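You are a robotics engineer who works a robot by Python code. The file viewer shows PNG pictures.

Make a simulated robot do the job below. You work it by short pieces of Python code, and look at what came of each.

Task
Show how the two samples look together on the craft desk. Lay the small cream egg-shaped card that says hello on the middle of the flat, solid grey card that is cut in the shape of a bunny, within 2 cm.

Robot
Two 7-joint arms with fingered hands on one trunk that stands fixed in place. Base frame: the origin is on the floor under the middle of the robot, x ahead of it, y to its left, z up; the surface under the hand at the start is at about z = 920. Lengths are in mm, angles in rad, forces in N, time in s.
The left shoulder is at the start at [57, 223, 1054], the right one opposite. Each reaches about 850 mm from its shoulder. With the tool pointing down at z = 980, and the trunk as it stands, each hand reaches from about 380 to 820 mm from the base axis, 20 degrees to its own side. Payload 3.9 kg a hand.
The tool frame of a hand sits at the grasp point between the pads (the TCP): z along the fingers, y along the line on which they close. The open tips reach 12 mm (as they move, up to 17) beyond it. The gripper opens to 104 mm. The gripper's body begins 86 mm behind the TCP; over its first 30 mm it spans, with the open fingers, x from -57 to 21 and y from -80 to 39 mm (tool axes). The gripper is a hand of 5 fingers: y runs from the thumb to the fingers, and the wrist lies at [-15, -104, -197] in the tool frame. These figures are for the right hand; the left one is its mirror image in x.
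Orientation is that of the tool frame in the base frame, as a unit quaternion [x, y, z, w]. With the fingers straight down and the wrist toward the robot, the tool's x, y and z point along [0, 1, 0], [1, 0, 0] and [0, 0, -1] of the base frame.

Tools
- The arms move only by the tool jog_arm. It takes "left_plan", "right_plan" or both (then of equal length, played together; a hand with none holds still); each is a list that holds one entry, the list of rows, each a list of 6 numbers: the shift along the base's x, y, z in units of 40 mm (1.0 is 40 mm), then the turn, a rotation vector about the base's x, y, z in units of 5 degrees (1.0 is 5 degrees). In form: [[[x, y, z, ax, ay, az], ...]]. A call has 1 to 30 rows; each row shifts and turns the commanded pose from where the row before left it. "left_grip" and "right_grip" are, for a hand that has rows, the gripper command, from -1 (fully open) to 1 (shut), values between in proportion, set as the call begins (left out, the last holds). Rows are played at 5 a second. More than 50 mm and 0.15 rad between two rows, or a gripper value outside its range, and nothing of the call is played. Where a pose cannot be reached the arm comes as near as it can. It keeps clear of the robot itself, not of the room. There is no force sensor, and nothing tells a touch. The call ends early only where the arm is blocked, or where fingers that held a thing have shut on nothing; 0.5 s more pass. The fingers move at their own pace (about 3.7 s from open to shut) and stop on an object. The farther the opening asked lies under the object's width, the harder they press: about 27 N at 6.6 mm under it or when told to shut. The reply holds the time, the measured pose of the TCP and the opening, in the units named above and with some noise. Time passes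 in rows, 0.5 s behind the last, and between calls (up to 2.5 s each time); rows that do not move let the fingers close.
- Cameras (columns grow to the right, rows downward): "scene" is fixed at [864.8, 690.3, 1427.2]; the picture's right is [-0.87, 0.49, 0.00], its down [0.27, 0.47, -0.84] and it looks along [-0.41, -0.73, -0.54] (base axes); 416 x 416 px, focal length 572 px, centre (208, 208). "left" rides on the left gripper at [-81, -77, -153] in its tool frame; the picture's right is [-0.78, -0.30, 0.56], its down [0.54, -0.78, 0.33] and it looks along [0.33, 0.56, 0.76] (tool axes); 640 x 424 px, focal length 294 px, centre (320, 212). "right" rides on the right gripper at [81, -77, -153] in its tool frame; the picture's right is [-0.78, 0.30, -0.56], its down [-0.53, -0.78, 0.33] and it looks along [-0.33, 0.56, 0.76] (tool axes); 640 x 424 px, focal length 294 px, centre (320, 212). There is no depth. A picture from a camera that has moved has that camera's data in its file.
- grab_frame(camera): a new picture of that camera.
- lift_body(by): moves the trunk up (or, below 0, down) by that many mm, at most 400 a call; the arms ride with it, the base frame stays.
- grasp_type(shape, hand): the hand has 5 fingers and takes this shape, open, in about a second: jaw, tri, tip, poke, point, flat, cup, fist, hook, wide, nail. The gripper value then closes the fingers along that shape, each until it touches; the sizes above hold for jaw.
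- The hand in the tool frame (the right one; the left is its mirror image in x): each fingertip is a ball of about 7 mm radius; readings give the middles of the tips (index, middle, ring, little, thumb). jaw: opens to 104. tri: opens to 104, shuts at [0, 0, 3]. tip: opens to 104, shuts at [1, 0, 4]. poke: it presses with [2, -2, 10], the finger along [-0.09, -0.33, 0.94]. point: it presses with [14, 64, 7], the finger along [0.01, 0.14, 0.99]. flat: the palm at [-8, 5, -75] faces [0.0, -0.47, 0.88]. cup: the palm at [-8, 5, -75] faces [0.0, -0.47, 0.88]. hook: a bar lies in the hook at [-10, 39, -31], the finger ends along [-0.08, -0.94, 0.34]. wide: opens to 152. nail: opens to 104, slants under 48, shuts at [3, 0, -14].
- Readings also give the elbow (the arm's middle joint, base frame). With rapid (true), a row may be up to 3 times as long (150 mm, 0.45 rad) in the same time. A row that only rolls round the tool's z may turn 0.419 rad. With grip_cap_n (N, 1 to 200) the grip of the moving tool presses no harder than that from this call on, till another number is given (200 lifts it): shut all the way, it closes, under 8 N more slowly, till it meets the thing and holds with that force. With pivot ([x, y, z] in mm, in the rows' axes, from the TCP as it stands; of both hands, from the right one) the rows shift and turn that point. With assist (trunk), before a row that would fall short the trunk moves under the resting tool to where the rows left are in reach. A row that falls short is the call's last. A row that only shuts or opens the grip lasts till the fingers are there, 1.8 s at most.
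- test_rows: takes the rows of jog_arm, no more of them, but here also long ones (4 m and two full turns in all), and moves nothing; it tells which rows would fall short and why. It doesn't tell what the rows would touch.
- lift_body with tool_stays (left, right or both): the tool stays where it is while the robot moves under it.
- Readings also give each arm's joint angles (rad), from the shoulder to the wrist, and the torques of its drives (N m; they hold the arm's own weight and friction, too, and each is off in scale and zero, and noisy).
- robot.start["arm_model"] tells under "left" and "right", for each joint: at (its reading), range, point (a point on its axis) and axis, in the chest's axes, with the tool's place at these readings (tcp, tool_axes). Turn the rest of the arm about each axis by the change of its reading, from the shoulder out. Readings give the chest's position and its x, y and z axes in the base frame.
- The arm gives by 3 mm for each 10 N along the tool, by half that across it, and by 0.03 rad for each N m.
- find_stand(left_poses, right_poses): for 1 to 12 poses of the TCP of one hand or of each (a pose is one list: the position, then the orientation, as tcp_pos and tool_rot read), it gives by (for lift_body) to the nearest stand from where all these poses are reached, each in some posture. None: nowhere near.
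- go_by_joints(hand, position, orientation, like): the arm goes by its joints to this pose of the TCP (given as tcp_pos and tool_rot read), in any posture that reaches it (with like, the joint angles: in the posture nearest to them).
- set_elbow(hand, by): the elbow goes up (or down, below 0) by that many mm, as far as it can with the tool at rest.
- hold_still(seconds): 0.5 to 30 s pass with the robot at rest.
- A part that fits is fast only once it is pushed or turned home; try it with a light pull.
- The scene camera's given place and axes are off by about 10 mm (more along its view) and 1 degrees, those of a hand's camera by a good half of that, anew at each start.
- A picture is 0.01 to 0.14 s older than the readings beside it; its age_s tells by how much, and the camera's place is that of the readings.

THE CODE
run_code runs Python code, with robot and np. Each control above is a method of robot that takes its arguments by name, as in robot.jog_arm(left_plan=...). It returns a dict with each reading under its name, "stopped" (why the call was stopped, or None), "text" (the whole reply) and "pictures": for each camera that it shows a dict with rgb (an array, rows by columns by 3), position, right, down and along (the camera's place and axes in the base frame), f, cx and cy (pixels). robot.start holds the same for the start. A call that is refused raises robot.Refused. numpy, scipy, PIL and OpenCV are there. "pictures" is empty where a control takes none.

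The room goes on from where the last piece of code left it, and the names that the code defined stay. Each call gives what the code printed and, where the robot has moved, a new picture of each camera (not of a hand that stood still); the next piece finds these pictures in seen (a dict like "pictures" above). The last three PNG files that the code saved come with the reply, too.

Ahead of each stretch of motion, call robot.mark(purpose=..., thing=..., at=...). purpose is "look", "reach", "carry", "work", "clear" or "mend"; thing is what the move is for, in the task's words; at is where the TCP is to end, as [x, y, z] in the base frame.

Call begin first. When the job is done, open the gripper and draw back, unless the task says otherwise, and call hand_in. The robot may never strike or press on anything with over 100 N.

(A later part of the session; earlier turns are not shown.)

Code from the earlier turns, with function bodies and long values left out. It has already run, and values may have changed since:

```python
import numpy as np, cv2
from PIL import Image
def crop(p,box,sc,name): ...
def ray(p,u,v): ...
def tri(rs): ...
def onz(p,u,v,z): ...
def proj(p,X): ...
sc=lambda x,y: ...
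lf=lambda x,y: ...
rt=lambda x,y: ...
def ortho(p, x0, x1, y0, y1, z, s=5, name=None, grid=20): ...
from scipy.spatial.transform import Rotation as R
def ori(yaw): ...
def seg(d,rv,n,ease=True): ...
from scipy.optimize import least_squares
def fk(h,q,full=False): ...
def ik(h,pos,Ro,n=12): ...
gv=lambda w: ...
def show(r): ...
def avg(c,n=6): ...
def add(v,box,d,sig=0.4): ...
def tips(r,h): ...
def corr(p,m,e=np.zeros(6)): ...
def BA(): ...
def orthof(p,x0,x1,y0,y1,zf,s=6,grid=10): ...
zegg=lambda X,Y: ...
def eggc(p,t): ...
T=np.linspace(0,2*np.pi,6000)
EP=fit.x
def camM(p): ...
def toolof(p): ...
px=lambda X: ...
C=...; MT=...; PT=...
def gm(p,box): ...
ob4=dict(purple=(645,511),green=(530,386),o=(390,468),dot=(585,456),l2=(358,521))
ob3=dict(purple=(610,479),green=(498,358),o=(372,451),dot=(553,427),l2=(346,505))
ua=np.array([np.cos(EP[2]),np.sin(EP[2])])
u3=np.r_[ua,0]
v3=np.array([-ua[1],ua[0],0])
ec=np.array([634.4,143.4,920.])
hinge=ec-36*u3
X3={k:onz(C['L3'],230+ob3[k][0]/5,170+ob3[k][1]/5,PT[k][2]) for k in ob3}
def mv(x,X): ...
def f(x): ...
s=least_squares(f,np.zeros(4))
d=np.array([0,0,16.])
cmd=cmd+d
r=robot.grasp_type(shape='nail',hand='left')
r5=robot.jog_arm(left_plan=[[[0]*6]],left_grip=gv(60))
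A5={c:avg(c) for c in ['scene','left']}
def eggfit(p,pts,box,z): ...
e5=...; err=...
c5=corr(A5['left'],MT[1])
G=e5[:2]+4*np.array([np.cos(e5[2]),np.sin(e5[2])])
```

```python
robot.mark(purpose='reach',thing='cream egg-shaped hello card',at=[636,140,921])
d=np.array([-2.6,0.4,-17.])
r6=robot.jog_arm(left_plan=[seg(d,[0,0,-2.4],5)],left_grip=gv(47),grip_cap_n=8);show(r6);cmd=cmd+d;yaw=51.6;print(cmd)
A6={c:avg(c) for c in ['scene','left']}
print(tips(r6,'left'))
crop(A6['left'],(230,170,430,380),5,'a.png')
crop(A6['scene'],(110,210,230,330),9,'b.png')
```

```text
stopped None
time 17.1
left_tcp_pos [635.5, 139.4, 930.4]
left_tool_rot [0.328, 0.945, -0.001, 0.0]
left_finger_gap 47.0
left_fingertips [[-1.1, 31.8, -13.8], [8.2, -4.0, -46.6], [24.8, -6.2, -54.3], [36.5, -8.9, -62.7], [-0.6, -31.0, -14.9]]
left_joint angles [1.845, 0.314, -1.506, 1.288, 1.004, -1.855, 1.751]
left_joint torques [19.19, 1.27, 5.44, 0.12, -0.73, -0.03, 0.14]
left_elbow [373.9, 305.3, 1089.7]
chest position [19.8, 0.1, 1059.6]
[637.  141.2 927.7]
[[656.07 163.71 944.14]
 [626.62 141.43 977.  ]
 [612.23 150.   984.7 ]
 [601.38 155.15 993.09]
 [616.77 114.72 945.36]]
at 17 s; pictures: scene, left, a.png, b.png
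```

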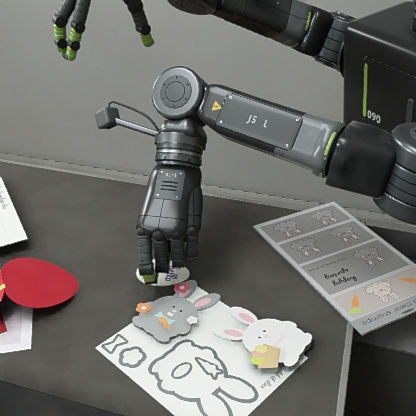

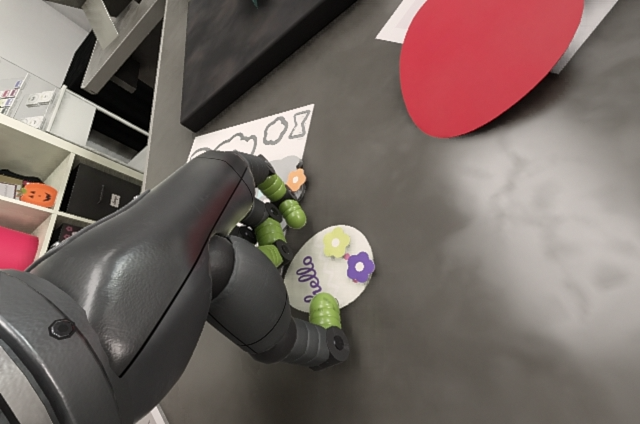

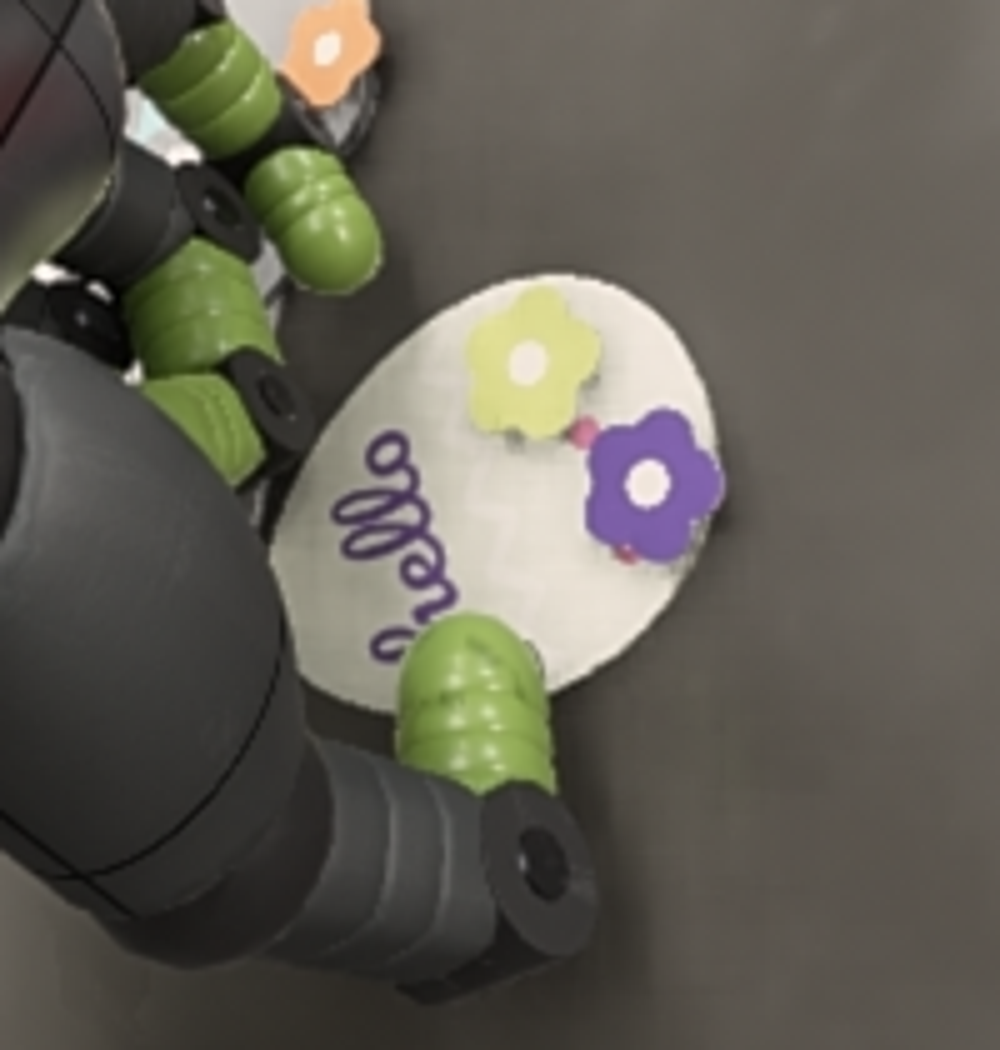

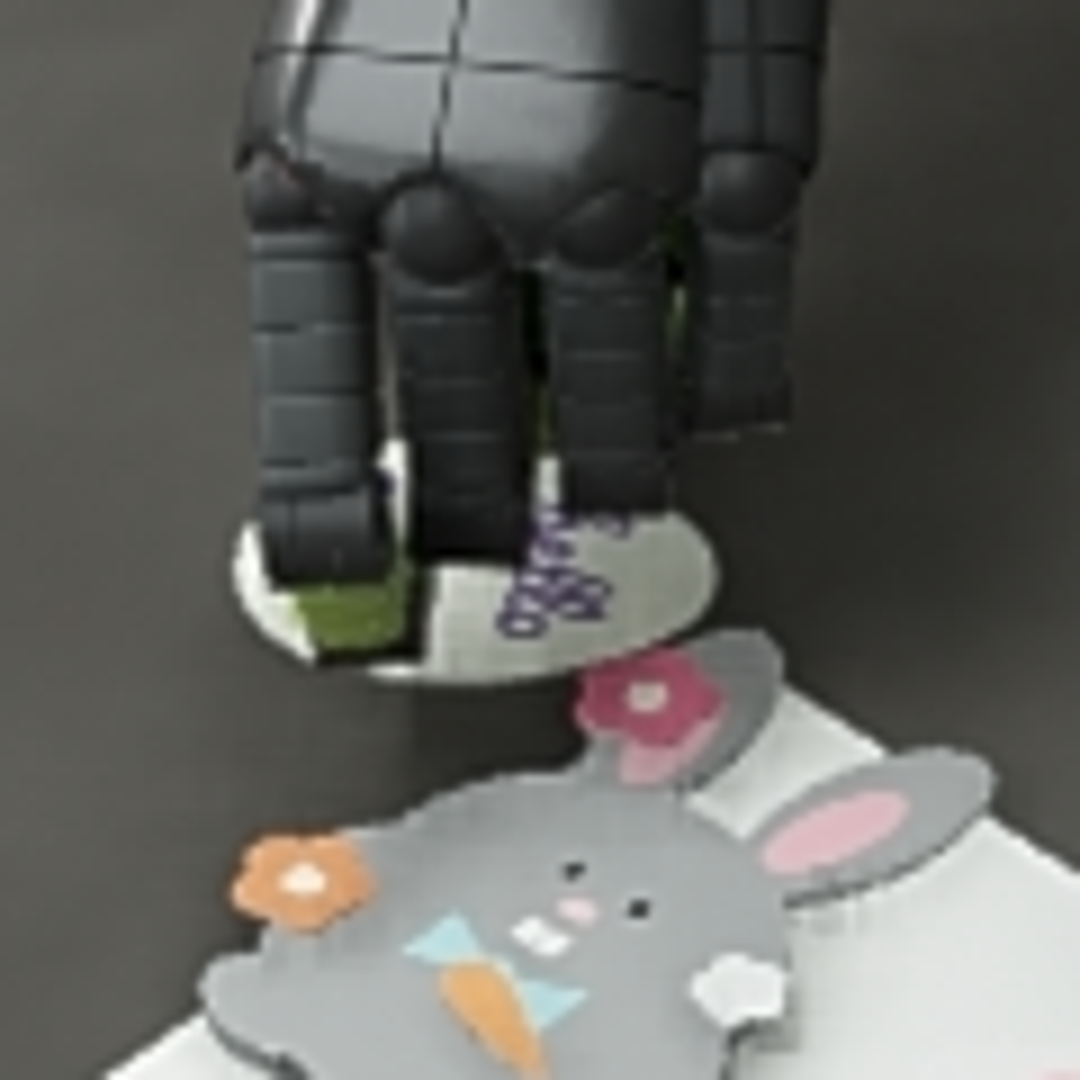

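```python
c6=corr(A6['left'],MT[1])
def intool(r,X): return R.from_quat(r['left_tool_rot']).inv().apply(np.array(X)-r['left_tcp_pos'])
for z in [935,936,937,938]: print(z,intool(r6,onz(c6,230+535/5,170+645/5,z)))
print((proj(c6,tips(r6,'left')[[0,4]])-[230,170])*5)
e6,err=eggfit(A6['left'],[(555,273),(620,287),(675,332),(707,392),(718,440),(684,578),(630,640),(560,690),(385,711),(330,697),(275,550),(300,470),(350,392),(420,325),(490,285)],(230,170,5),921)
print(e6,np.degrees(e6[2]),err,intool(r6,[e6[0],e6[1],921]))
Et=intool(r6,np.c_[eggc(np.r_[e6,EP[5]],T),np.full(len(T),921)]);print(Et[Et[:,1].argmax()],Et[Et[:,1].argmin()])
crop(A6['left'],(295,280,355,340),14,'a.png')
crop(A6['left'],(265,185,325,245),14,'b.png')
```

```text
935 [ -4.81 -25.88  -4.55]
936 [ -5.31 -26.23  -5.55]
937 [ -5.8  -26.57  -6.55]
938 [ -6.3  -26.92  -7.55]
[[332.91 240.88]
 [471.04 696.1 ]]
[632.81 141.98  -0.67  36.02  27.61] -38.21870582301324 0.42429910994098075 [3.72 0.37 9.4 ]
[-0.98 28.23  9.35] [ -0.93 -27.47   9.45]
at 17 s; pictures: a.png, b.png
```

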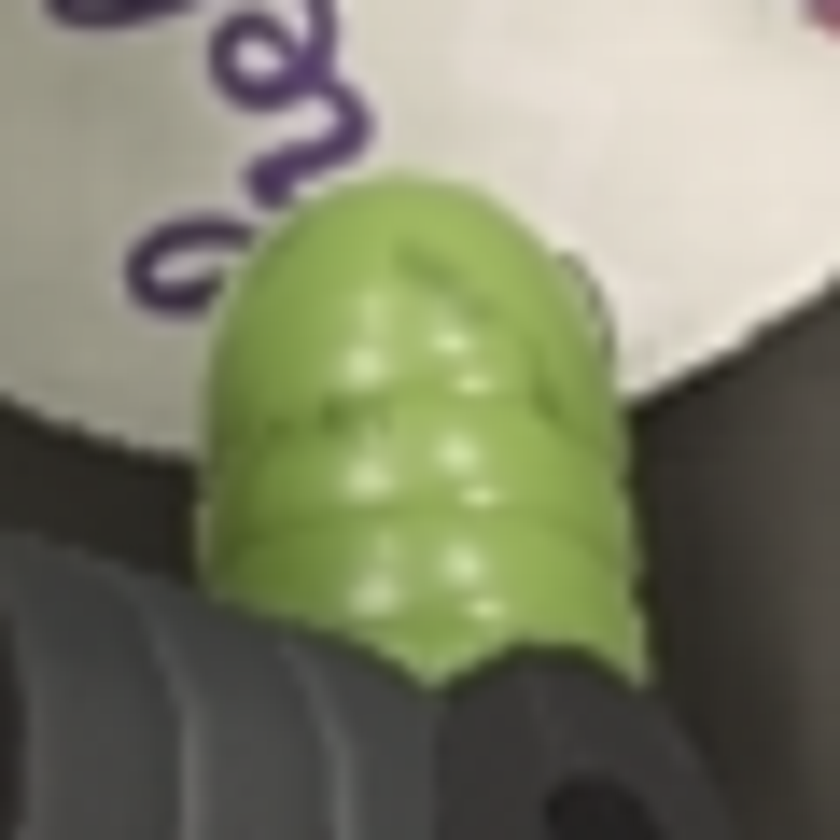

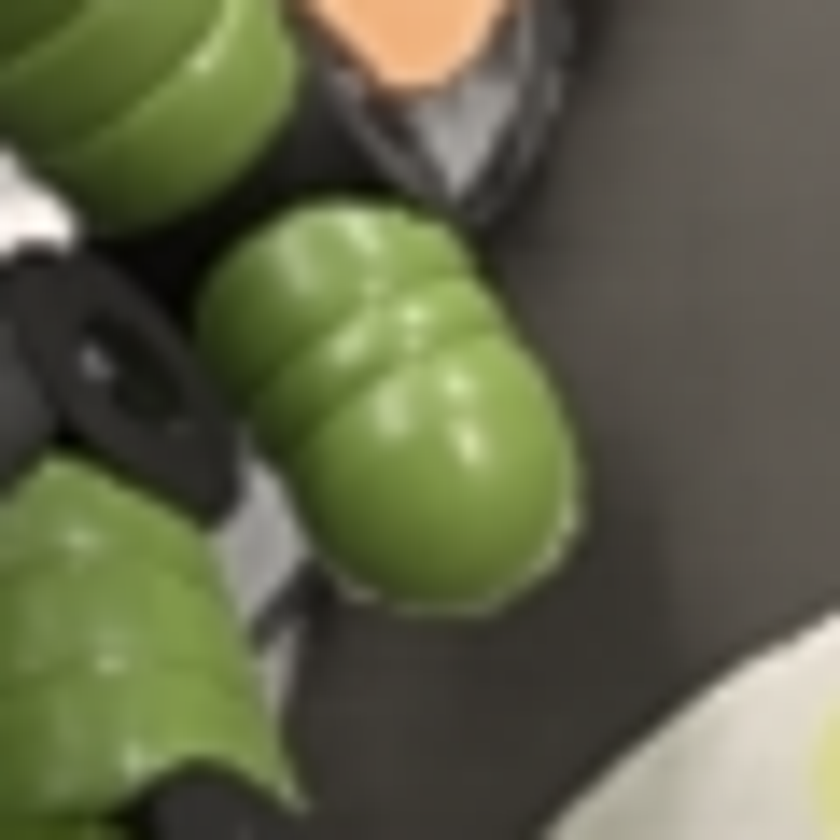

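```python
robot.mark(purpose='reach',thing='cream egg-shaped hello card',at=[635.5,139.4,916])
d=np.array([0,0,911.8-cmd[2]])
r7=robot.jog_arm(left_plan=[seg(d,[0,0,0],6)],left_grip=gv(51.2));show(r7);cmd=cmd+d;print(cmd)
A7={c:avg(c) for c in ['scene','left']}
print(tips(r7,'left'))
crop(A7['left'],(250,180,390,340),7,'a.png')
crop(A7['scene'],(110,210,230,330),9,'b.png')
```

```text
stopped None
time 18.6
left_tcp_pos [635.5, 140.6, 917.3]
left_tool_rot [0.327, 0.945, 0.001, 0.002]
left_finger_gap 50.8
left_fingertips [[0.4, 32.7, -12.3], [8.2, -4.0, -46.6], [24.8, -6.2, -54.3], [36.5, -8.9, -62.7], [0.3, -33.7, -12.9]]
left_joint angles [1.82, 0.319, -1.511, 1.297, 0.986, -1.841, 1.766]
left_joint torques [15.58, -0.19, 3.94, 0.25, -0.11, -0.01, 0.13]
left_elbow [374.7, 307.9, 1082.0]
chest position [20.0, 1.2, 1060.3]
[637.  141.2 911.8]
[[655.34 166.55 929.7 ]
 [626.37 142.5  963.86]
 [611.93 151.02 971.5 ]
 [601.03 156.13 979.86]
 [614.38 114.29 930.09]]
at 19 s; pictures: scene, left, a.png, b.png
```

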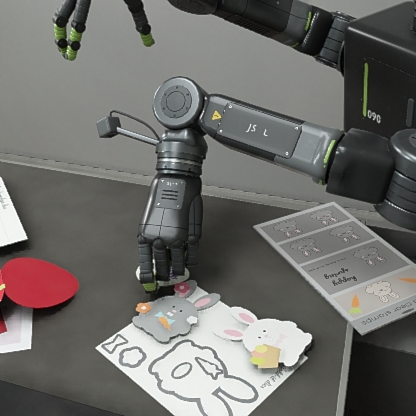

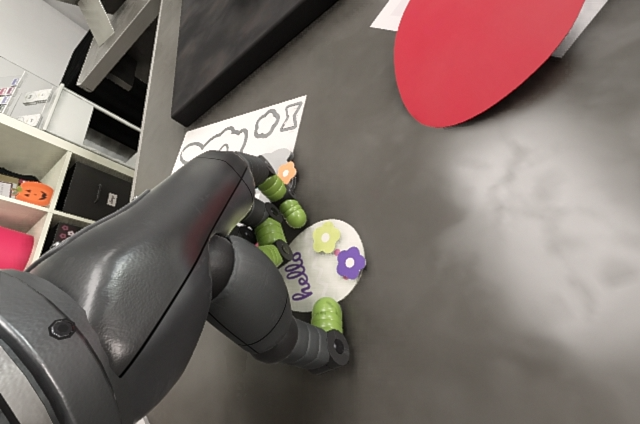

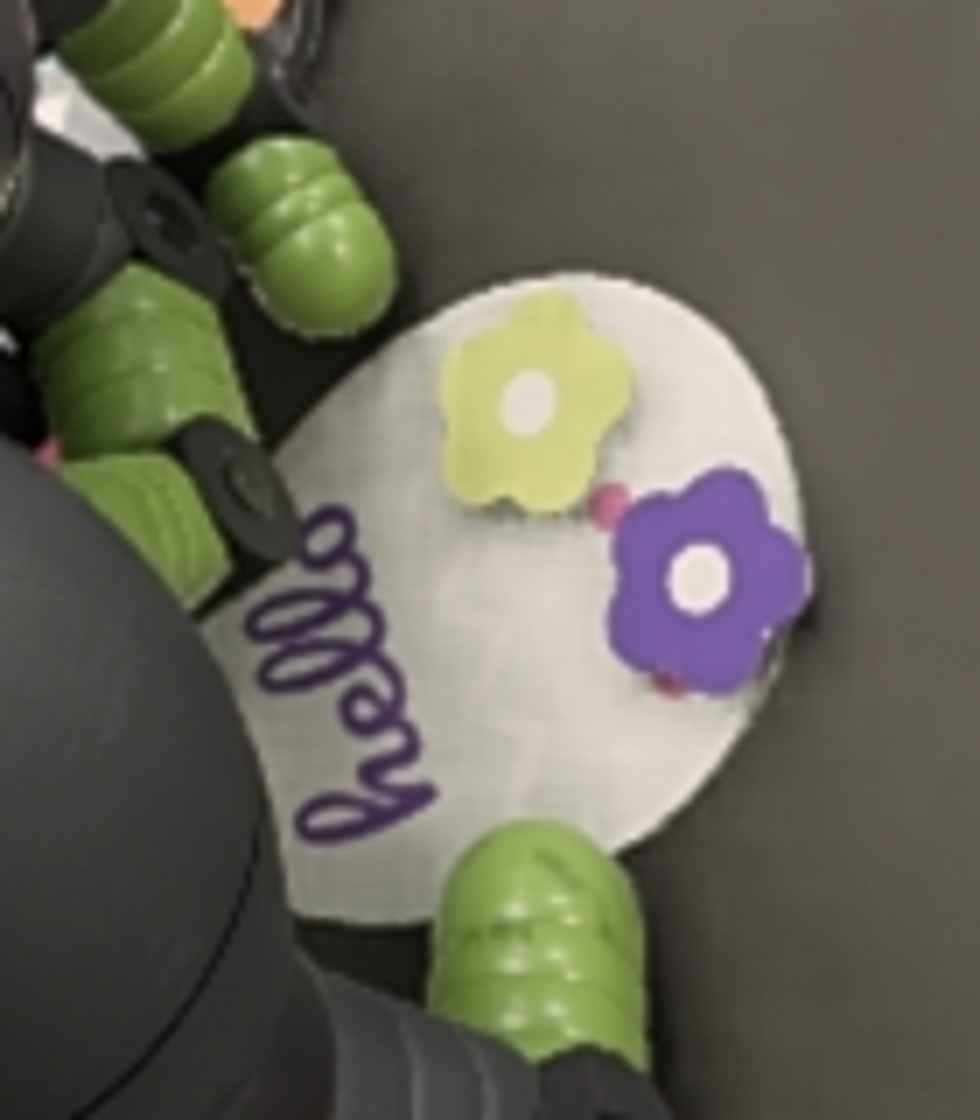

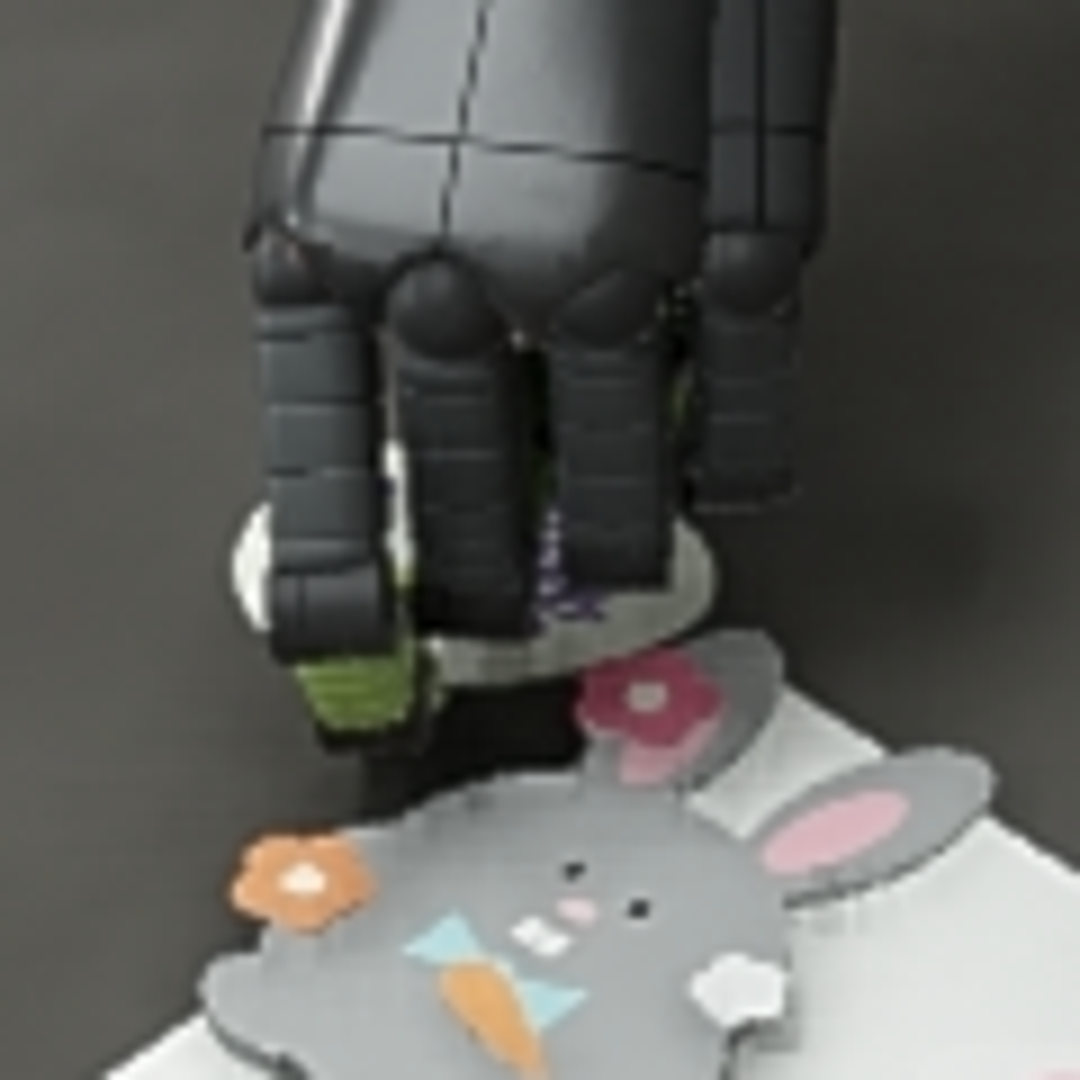

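```python
e7,err=eggfit(A7['left'],[(585,271),(660,287),(730,337),(778,410),(802,495),(755,715),(700,785),(625,848),(420,923),(360,926),(305,919),(208,615),(285,445),(350,372),(430,315),(510,281)],(250,180,7),921)
print(e7,np.degrees(e7[2]),err,intool(r7,[e7[0],e7[1],921]))
Et=intool(r7,np.c_[eggc(np.r_[e7,EP[5]],T),np.full(len(T),921)]);print(Et[Et[:,1].argmax()],Et[Et[:,1].argmin()])
c7=corr(A7['left'],MT[1])
print('index nail edge',intool(r7,onz(c7,250+345/7,180+337/7,920.3)),'thumb ball',intool(r7,onz(c7,250+537/7,180+925/7,930)),'index ball',intool(r7,onz(c7,250+328/7,180+265/7,929.7)))
print('earlier thumb ball',intool(r6,onz(c6,295+408/14,280+380/14,945.3)))
print(intool(r7,A7['left']['position']),intool(r6,A6['left']['position']))
```

```text
[634.76 141.25  -0.57  34.56  27.55] -32.78975000983265 0.8561452446787822 [ 0.97  0.06 -3.7 ]
[-4.5  28.32 -3.6 ] [ -2.15 -27.37  -3.78]
index nail edge [ 4.17 32.22 -2.91] thumb ball [ -1.18 -31.86 -12.8 ] index ball [ -1.68  33.61 -12.29]
earlier thumb ball [ -0.92 -29.96 -14.84]
[ -81.13  -74.76 -152.39] [ -80.49  -75.19 -151.81]
at 19 s; pictures: none, as the robot has not moved
```

```python
robot.mark(purpose='reach',thing='cream egg-shaped hello card',at=[635.5,140,915])
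d=np.array([0,0,-1.5])
r8=robot.jog_arm(left_plan=[seg(d,[0,0,0],1)+[[0]*6]*2],left_grip=gv(30),grip_cap_n=5);show(r8);cmd=cmd+d;print(cmd)
A8={c:avg(c) for c in ['scene','left']}
print(tips(r8,'left'))
crop(A8['left'],(250,180,390,340),7,'a.png')
crop(A8['scene'],(110,210,230,330),9,'b.png')
```

```text
stopped None
time 19.7
left_tcp_pos [636.2, 139.6, 914.4]
left_tool_rot [0.327, 0.945, 0.0, 0.002]
left_finger_gap 49.5
left_fingertips [[-1.1, 29.7, -13.2], [9.2, -3.0, -52.9], [24.3, -6.8, -61.1], [36.8, -8.3, -65.8], [-0.7, -31.2, -13.5]]
left_joint angles [1.817, 0.318, -1.511, 1.297, 0.984, -1.84, 1.768]
left_joint torques [15.49, 0.38, 3.32, -0.31, -0.01, 0.12, 0.12]
left_elbow [372.3, 306.7, 1080.1]
chest position [19.8, 1.1, 1060.2]
[637.  141.2 910.3]
[[655.37 162.29 927.64]
 [626.91 143.   967.26]
 [612.66 149.35 975.4 ]
 [601.89 155.91 980.05]
 [617.42 114.66 927.86]]
at 20 s; pictures: scene, a.png, b.png
```

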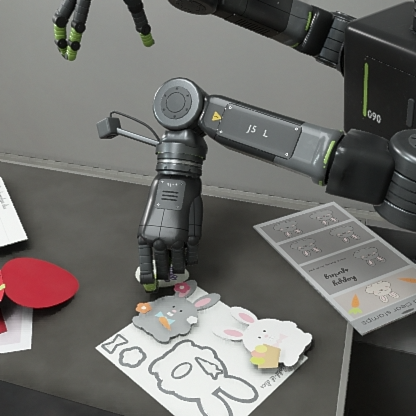

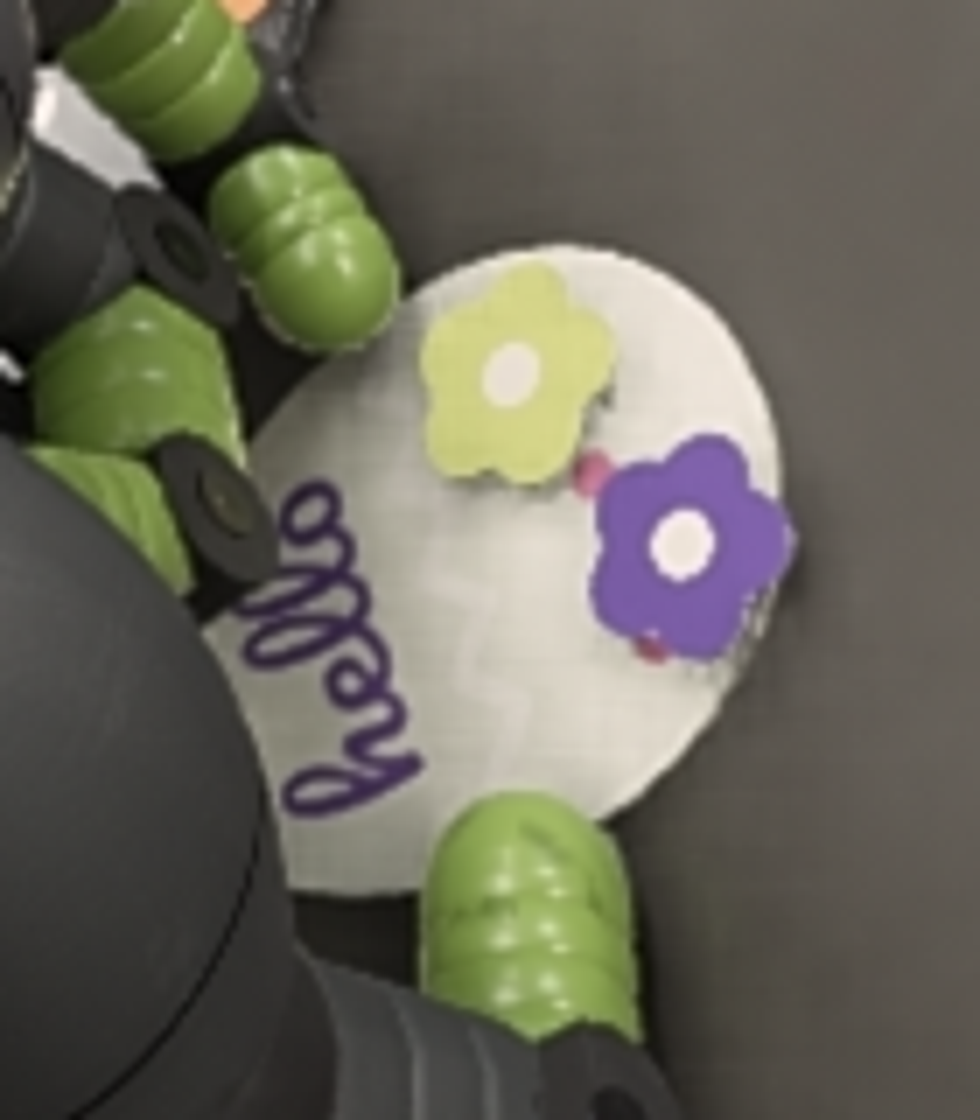

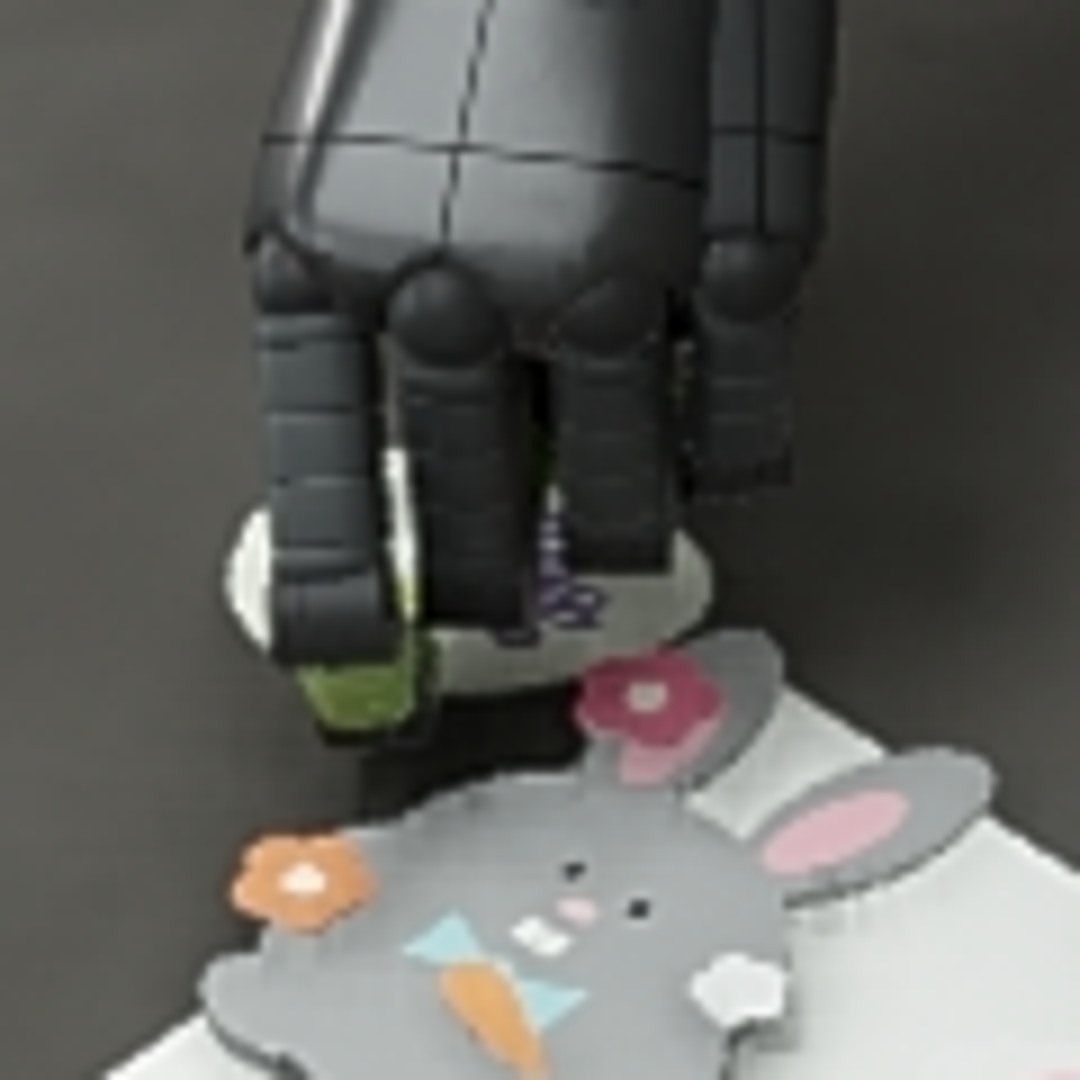

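```python
robot.mark(purpose='carry',thing='cream egg-shaped hello card',at=[636,139,940])
steps=[[0,0,2],[0,0,3],[0,-1,5],[0,0,7],[0,0,8],[0,0,5]]
r9=robot.jog_arm(left_plan=[[[a/40,b/40,c/40,0,0,0] for a,b,c in steps]]);show(r9);cmd=cmd+np.sum(steps,0);print(cmd)
A9={c:avg(c) for c in ['scene','left']}
print(tips(r9,'left'))
crop(A9['left'],(250,180,390,340),7,'a.png')
crop(A9['scene'],(110,210,230,330),9,'b.png')
```

```text
stopped None
time 21.4
left_tcp_pos [636.0, 138.6, 942.8]
left_tool_rot [0.328, 0.945, 0.0, 0.0]
left_finger_gap 49.9
left_fingertips [[-0.6, 29.5, -11.9], [9.2, -2.8, -57.3], [25.3, -5.4, -63.8], [36.5, -5.5, -68.6], [-0.7, -31.2, -13.5]]
left_joint angles [1.876, 0.309, -1.511, 1.278, 1.028, -1.864, 1.74]
left_joint torques [20.18, 0.39, 5.72, -0.85, -0.69, -0.12, 0.09]
left_elbow [370.7, 300.7, 1097.9]
chest position [19.8, -0.2, 1058.7]
[637.  140.2 940.3]
[[ 654.75  161.38  954.7 ]
 [ 627.04  142.1  1000.1 ]
 [ 612.79  150.04 1006.6 ]
 [ 603.94  156.9  1011.4 ]
 [ 617.22  113.68  956.3 ]]
at 21 s; pictures: scene, left, a.png, b.png
```

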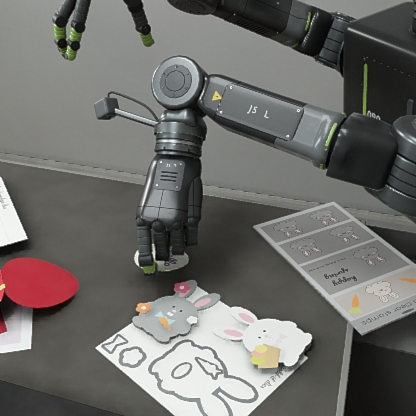

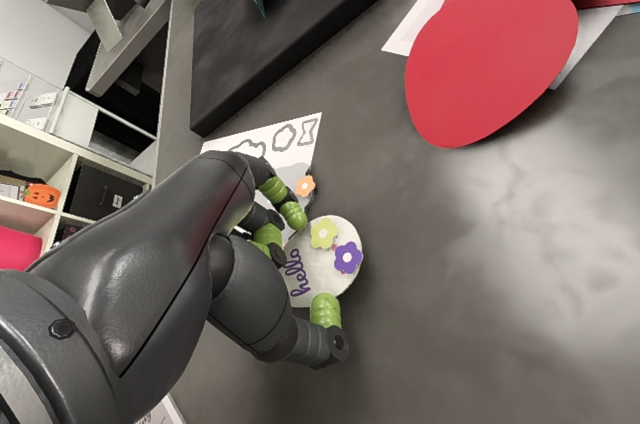

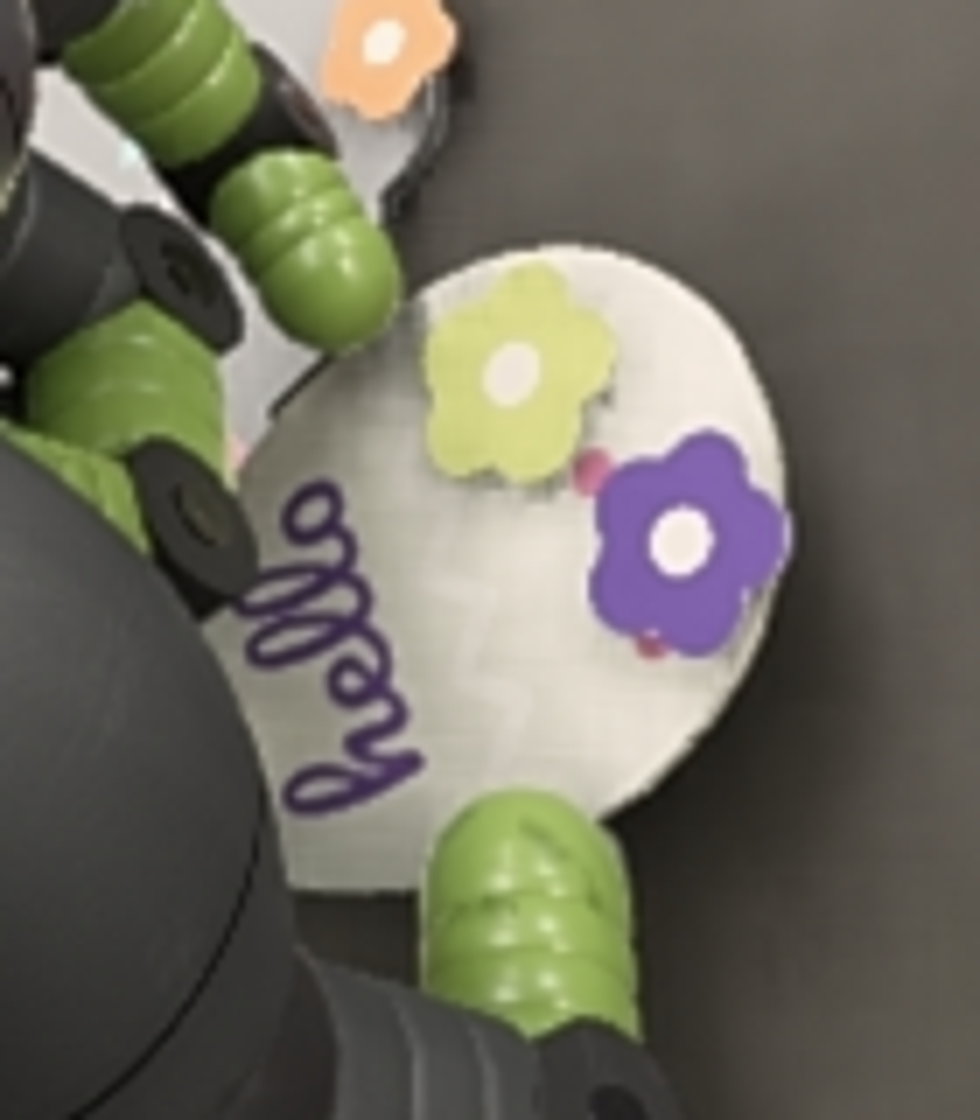

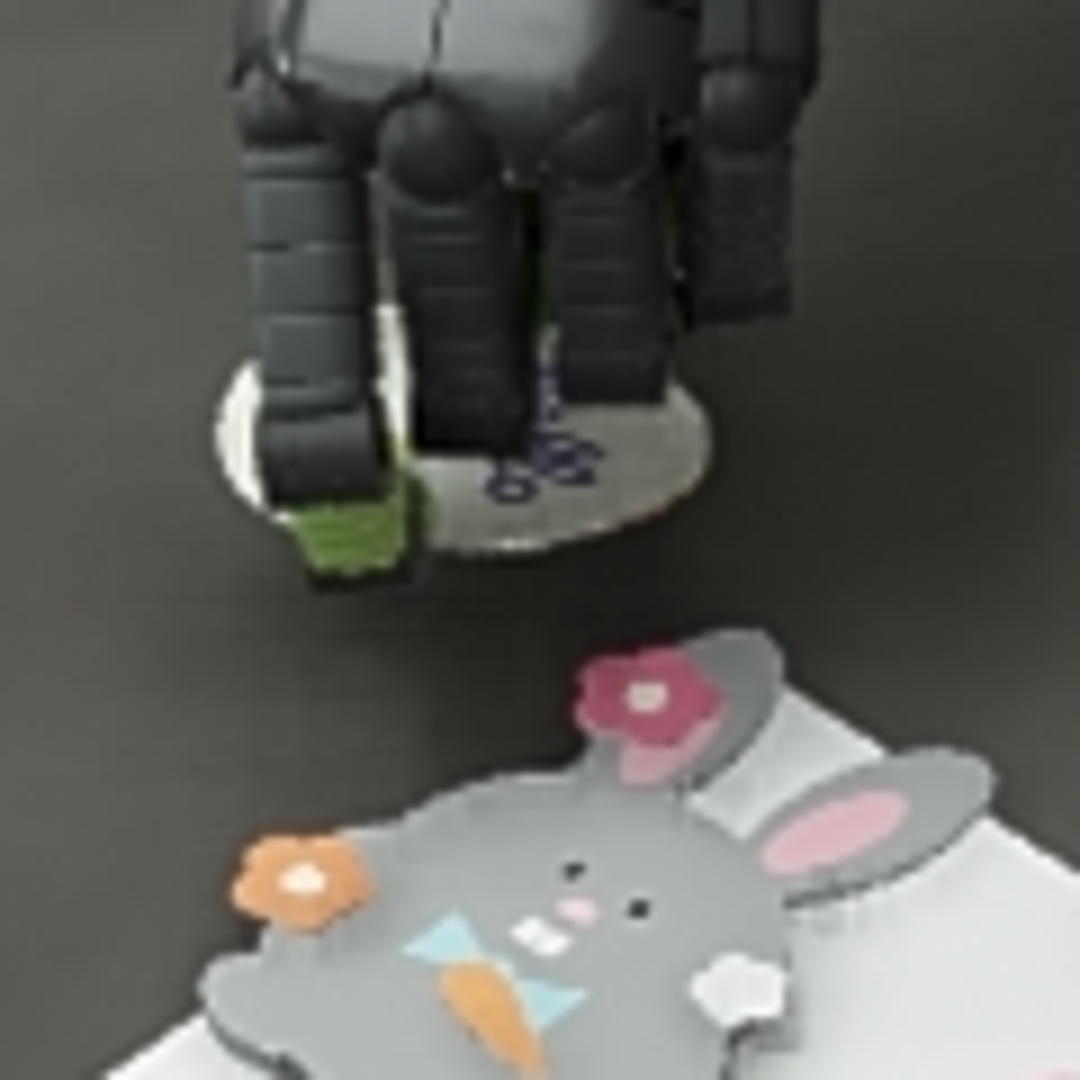

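```python
x0,x1,y0,y1,s=575,720,160,285,6
im=orthof(C['L0'],x0,x1,y0,y1,lambda X,Y:924.9+0.02*(X-650),s=s,grid=0)
f=im.astype(float);g=f.mean(2);sat=f.max(2)-f.min(2)
m=((g>135)&(g<195)&(sat<14))|((sat>28)&(g>120))
from scipy import ndimage as ni
m=ni.binary_opening(m,iterations=5);m=ni.binary_fill_holes(ni.binary_closing(m,iterations=6))
lab,n=ni.label(m);m=lab==lab[int((x1-655)*s),int((y1-220)*s)]
rr,cc=np.nonzero(m);B=np.c_[x1-(rr+.5)/s,y1-(cc+.5)/s];print('centroid',B.mean(0),'aabb',(B.min(0)+B.max(0))/2)
e=PT['eye2']-PT['eye1'];a=np.arctan2(-e[0],e[1]);print('axis',np.degrees(a))
for a_ in [a,np.radians(18)]:
    Rb=np.array([[np.cos(a_),-np.sin(a_)],[np.sin(a_),np.cos(a_)]]);L=B@Rb;print('obb',Rb@((L.min(0)+L.max(0))/2),np.ptp(L,axis=0))
im2=orthof(C['L0'],x0,x1,y0,y1,lambda X,Y:924.9+0.02*(X-650),s=s,grid=10)
cv2.drawContours(im2,cv2.findContours(m.astype(np.uint8),0,1)[0],-1,(0,0,255),1)
px=lambda X:(int((y1-X[1])*s),int((x1-X[0])*s))
ctr=np.array([650.,219.]);yw=86
for X in eggc([*ctr,np.radians(yw-90),36,27.3,.13],T)[::50]: cv2.circle(im2,px(X),2,(255,0,0),-1)
tcp=np.r_[ctr,0]-ori(yw).apply([3.3,0,0]);print(tcp)
for t_ in [(0,33,0),(0,-33,0)]: cv2.circle(im2,px(tcp+ori(yw).apply(t_)),7*s,(0,255,0),2)
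Image.fromarray(im2).save('a.png')
rows=seg(np.r_[tcp[:2],935]-cmd,[0,0,yw-yaw],5,False)+seg([0,0,-16],[0,0,0],1)+seg([0,0,60],[0,0,0],2)
print(robot.test_rows(left_plan=[rows])['text'])
for o in ik('left',np.r_[tcp[:2],922],ori(yw),1): print(o)
```

```text
centroid [652.08 215.85] aabb [646.83 215.83]
axis 20.638938943215056
obb [646.66 213.97] [108.62  81.63]
obb [646.24 215.02] [110.25  81.  ]
[653.29 218.77   0.  ]
every row is in reach
left fingertips at the last pose, as now bent (base frame): [[655.0, 248.0, 992.0], [643.0, 216.0, 1037.0], [627.0, 214.0, 1044.0], [615.0, 214.0, 1049.0], [651.0, 187.0, 994.0]]
(0, 0.11, array([ 1.93,  0.23, -1.78,  0.87,  1.26, -1.89,  2.03]), array([ 374.55,  277.05, 1114.09]))
at 21 s; pictures: scene, a.png
```

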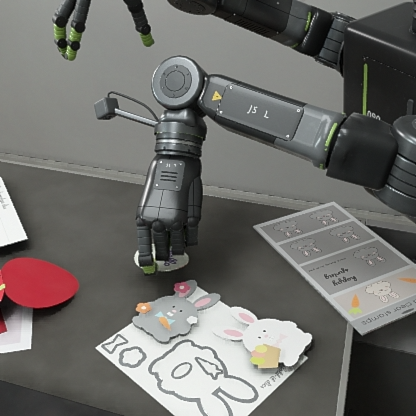

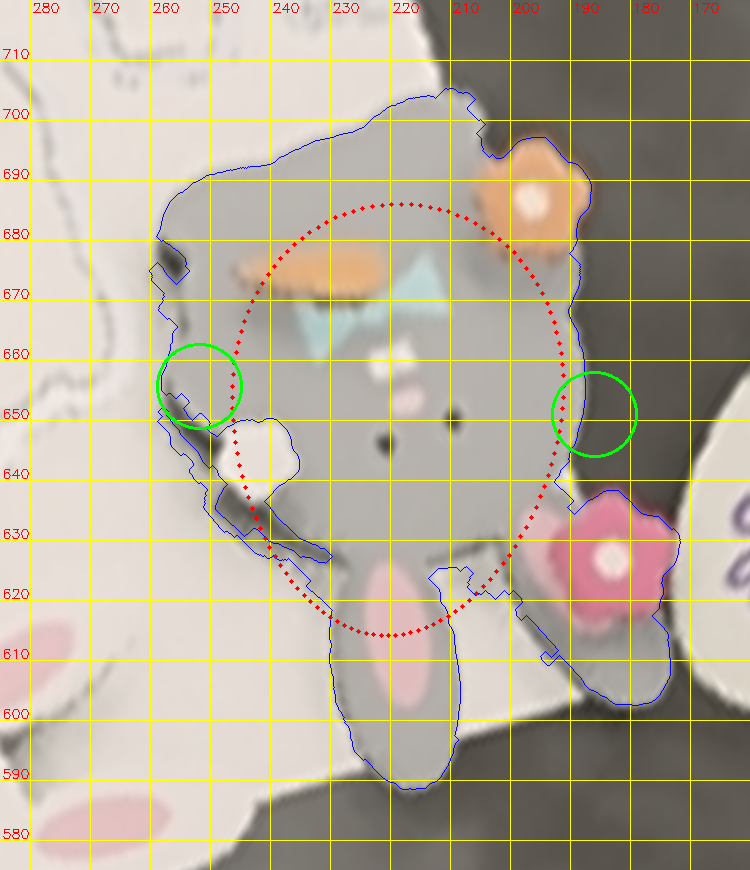

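```python
yw=87;ctr=np.array([650.,218.]);tcp=np.r_[ctr,0]-ori(yw).apply([3.3,0,0])
tgt=np.array([tcp[0]+1.2,tcp[1]+1.3,923.5])
robot.mark(purpose='carry',thing='cream egg-shaped hello card',at=[float(tcp[0]),float(tcp[1]),922])
n=16;t=np.linspace(0,1,n+1)
sh=(1-np.cos(np.pi*np.clip(t/0.8,0,1)))/2; sz=(1-np.cos(np.pi*np.clip((t-0.45)/0.55,0,1)))/2
D=tgt-cmd
rows=[[float(v) for v in [D[0]*a/40,D[1]*a/40,D[2]*b/40,0,0,(yw-yaw)*a/5]] for a,b in zip(np.diff(sh),np.diff(sz))]
tt=robot.test_rows(left_plan=[rows])['text'];print(tt);assert 'every row' in tt
r10=robot.jog_arm(left_plan=[rows]);show(r10);cmd=tgt.copy();yaw=yw;print(cmd)
A10={c:avg(c) for c in ['scene','left','right']}
print(tips(r10,'left'))
crop(A10['left'],(230,160,430,380),5,'a.png')
crop(A10['scene'],(110,250,230,370),9,'b.png')
```

```text
every row is in reach
left fingertips at the last pose, as now bent (base frame): [[656.0, 248.0, 937.0], [644.0, 217.0, 982.0], [628.0, 215.0, 989.0], [616.0, 214.0, 994.0], [652.0, 187.0, 939.0]]
stopped None
time 25.1
left_tcp_pos [653.9, 218.1, 924.0]
left_tool_rot [0.028, 1.0, 0.001, -0.002]
left_finger_gap 49.9
left_fingertips [[-0.6, 29.5, -11.9], [9.2, -2.8, -57.3], [25.3, -5.4, -63.8], [36.5, -5.5, -68.6], [-0.7, -31.2, -13.5]]
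left_joint angles [1.92, 0.23, -1.721, 0.88, 1.21, -1.939, 2.037]
left_joint torques [21.86, -0.1, 3.85, -1.33, -0.71, -0.21, 0.1]
left_elbow [373.9, 277.0, 1112.1]
chest position [19.8, -0.1, 1059.2]
[654.5  219.13 923.5 ]
[[656.2  247.5  935.95]
 [644.78 215.7  981.33]
 [628.59 213.99 987.89]
 [617.42 214.51 992.74]
 [652.91 186.88 937.44]]
at 25 s; pictures: scene, left, a.png, b.png
```

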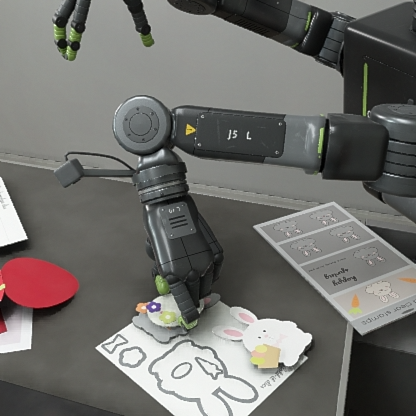

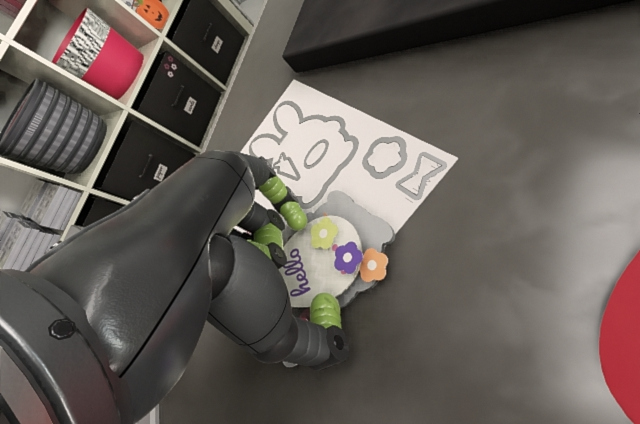

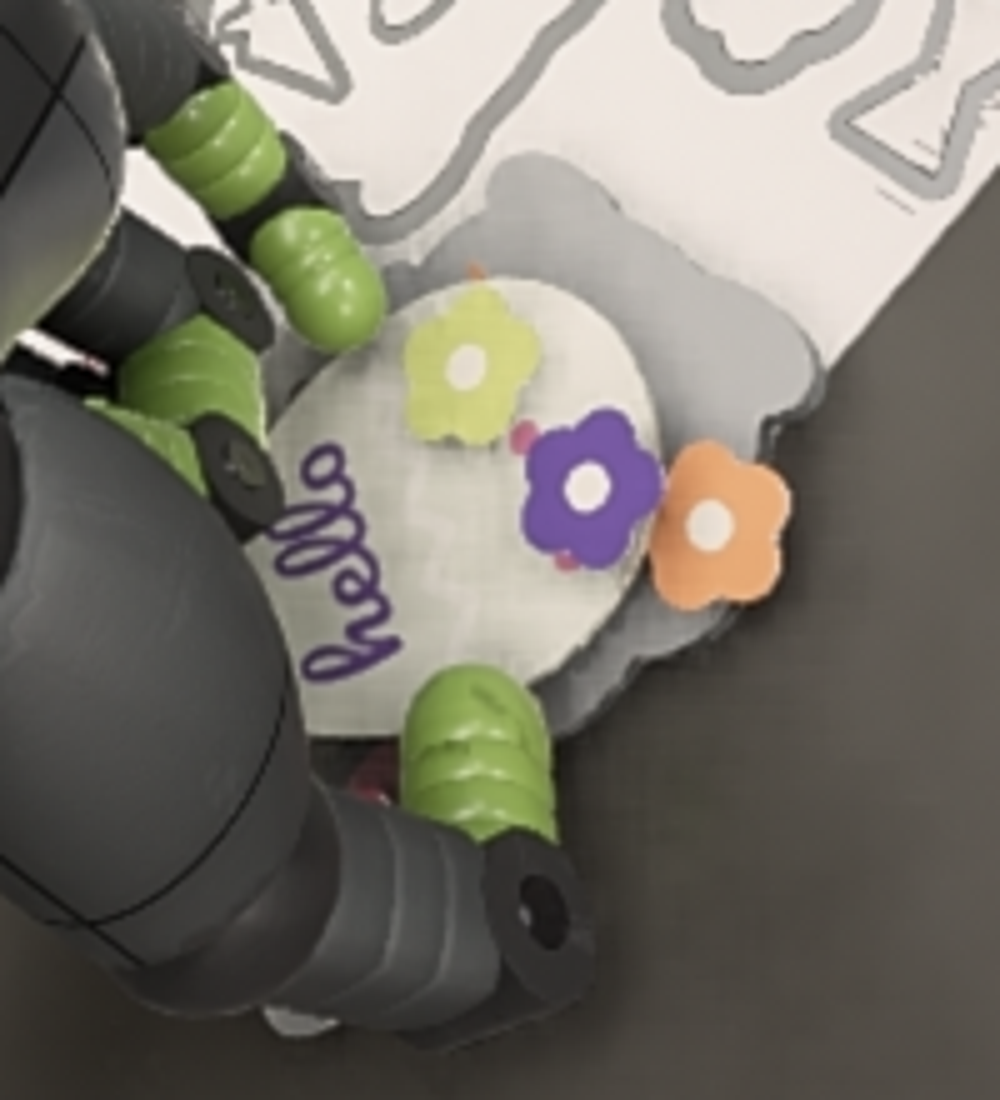

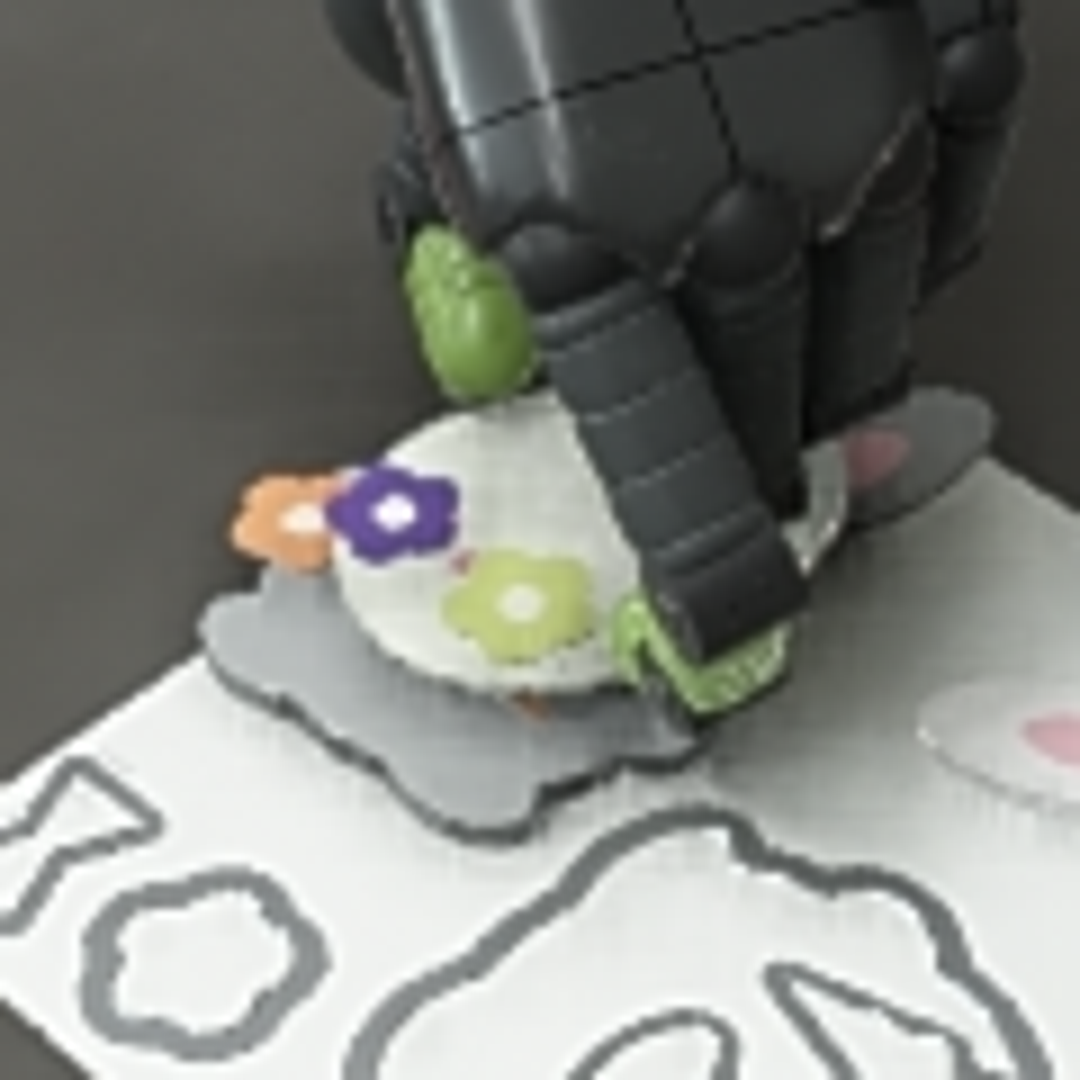

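```python
robot.mark(purpose='carry',thing='cream egg-shaped hello card',at=[652.7,218.7,922.5])
d=np.array([-1.2,0.6,-1.6])
r=robot.jog_arm(left_plan=[seg(d,[0,0,0],1)]);cmd=cmd+d;print(r['left_tcp_pos'])
robot.mark(purpose='clear',thing='cream egg-shaped hello card',at=[652.7,218.7,923])
r11=robot.jog_arm(left_plan=[[[0]*6]],left_grip=gv(54));show(r11)
A11={c:avg(c) for c in ['scene','left']}
crop(A11['left'],(230,160,430,380),5,'a.png')
crop(A11['scene'],(110,250,230,370),9,'b.png')
```

```text
[651.3, 218.4, 923.6]
stopped None
time 26.8
left_tcp_pos [651.2, 218.5, 923.8]
left_tool_rot [0.028, 1.0, 0.001, -0.002]
left_finger_gap 53.9
left_fingertips [[-0.7, 33.1, -9.3], [9.5, -2.8, -50.1], [25.5, -6.6, -60.0], [36.5, -7.9, -64.3], [-0.9, -33.8, -11.3]]
left_joint angles [1.918, 0.234, -1.721, 0.887, 1.208, -1.939, 2.04]
left_joint torques [21.05, 0.45, 3.89, -0.95, -0.6, -0.27, 0.19]
left_elbow [374.4, 280.7, 1107.5]
chest position [19.8, -0.1, 1059.2]
at 27 s; pictures: scene, left, a.png, b.png
```

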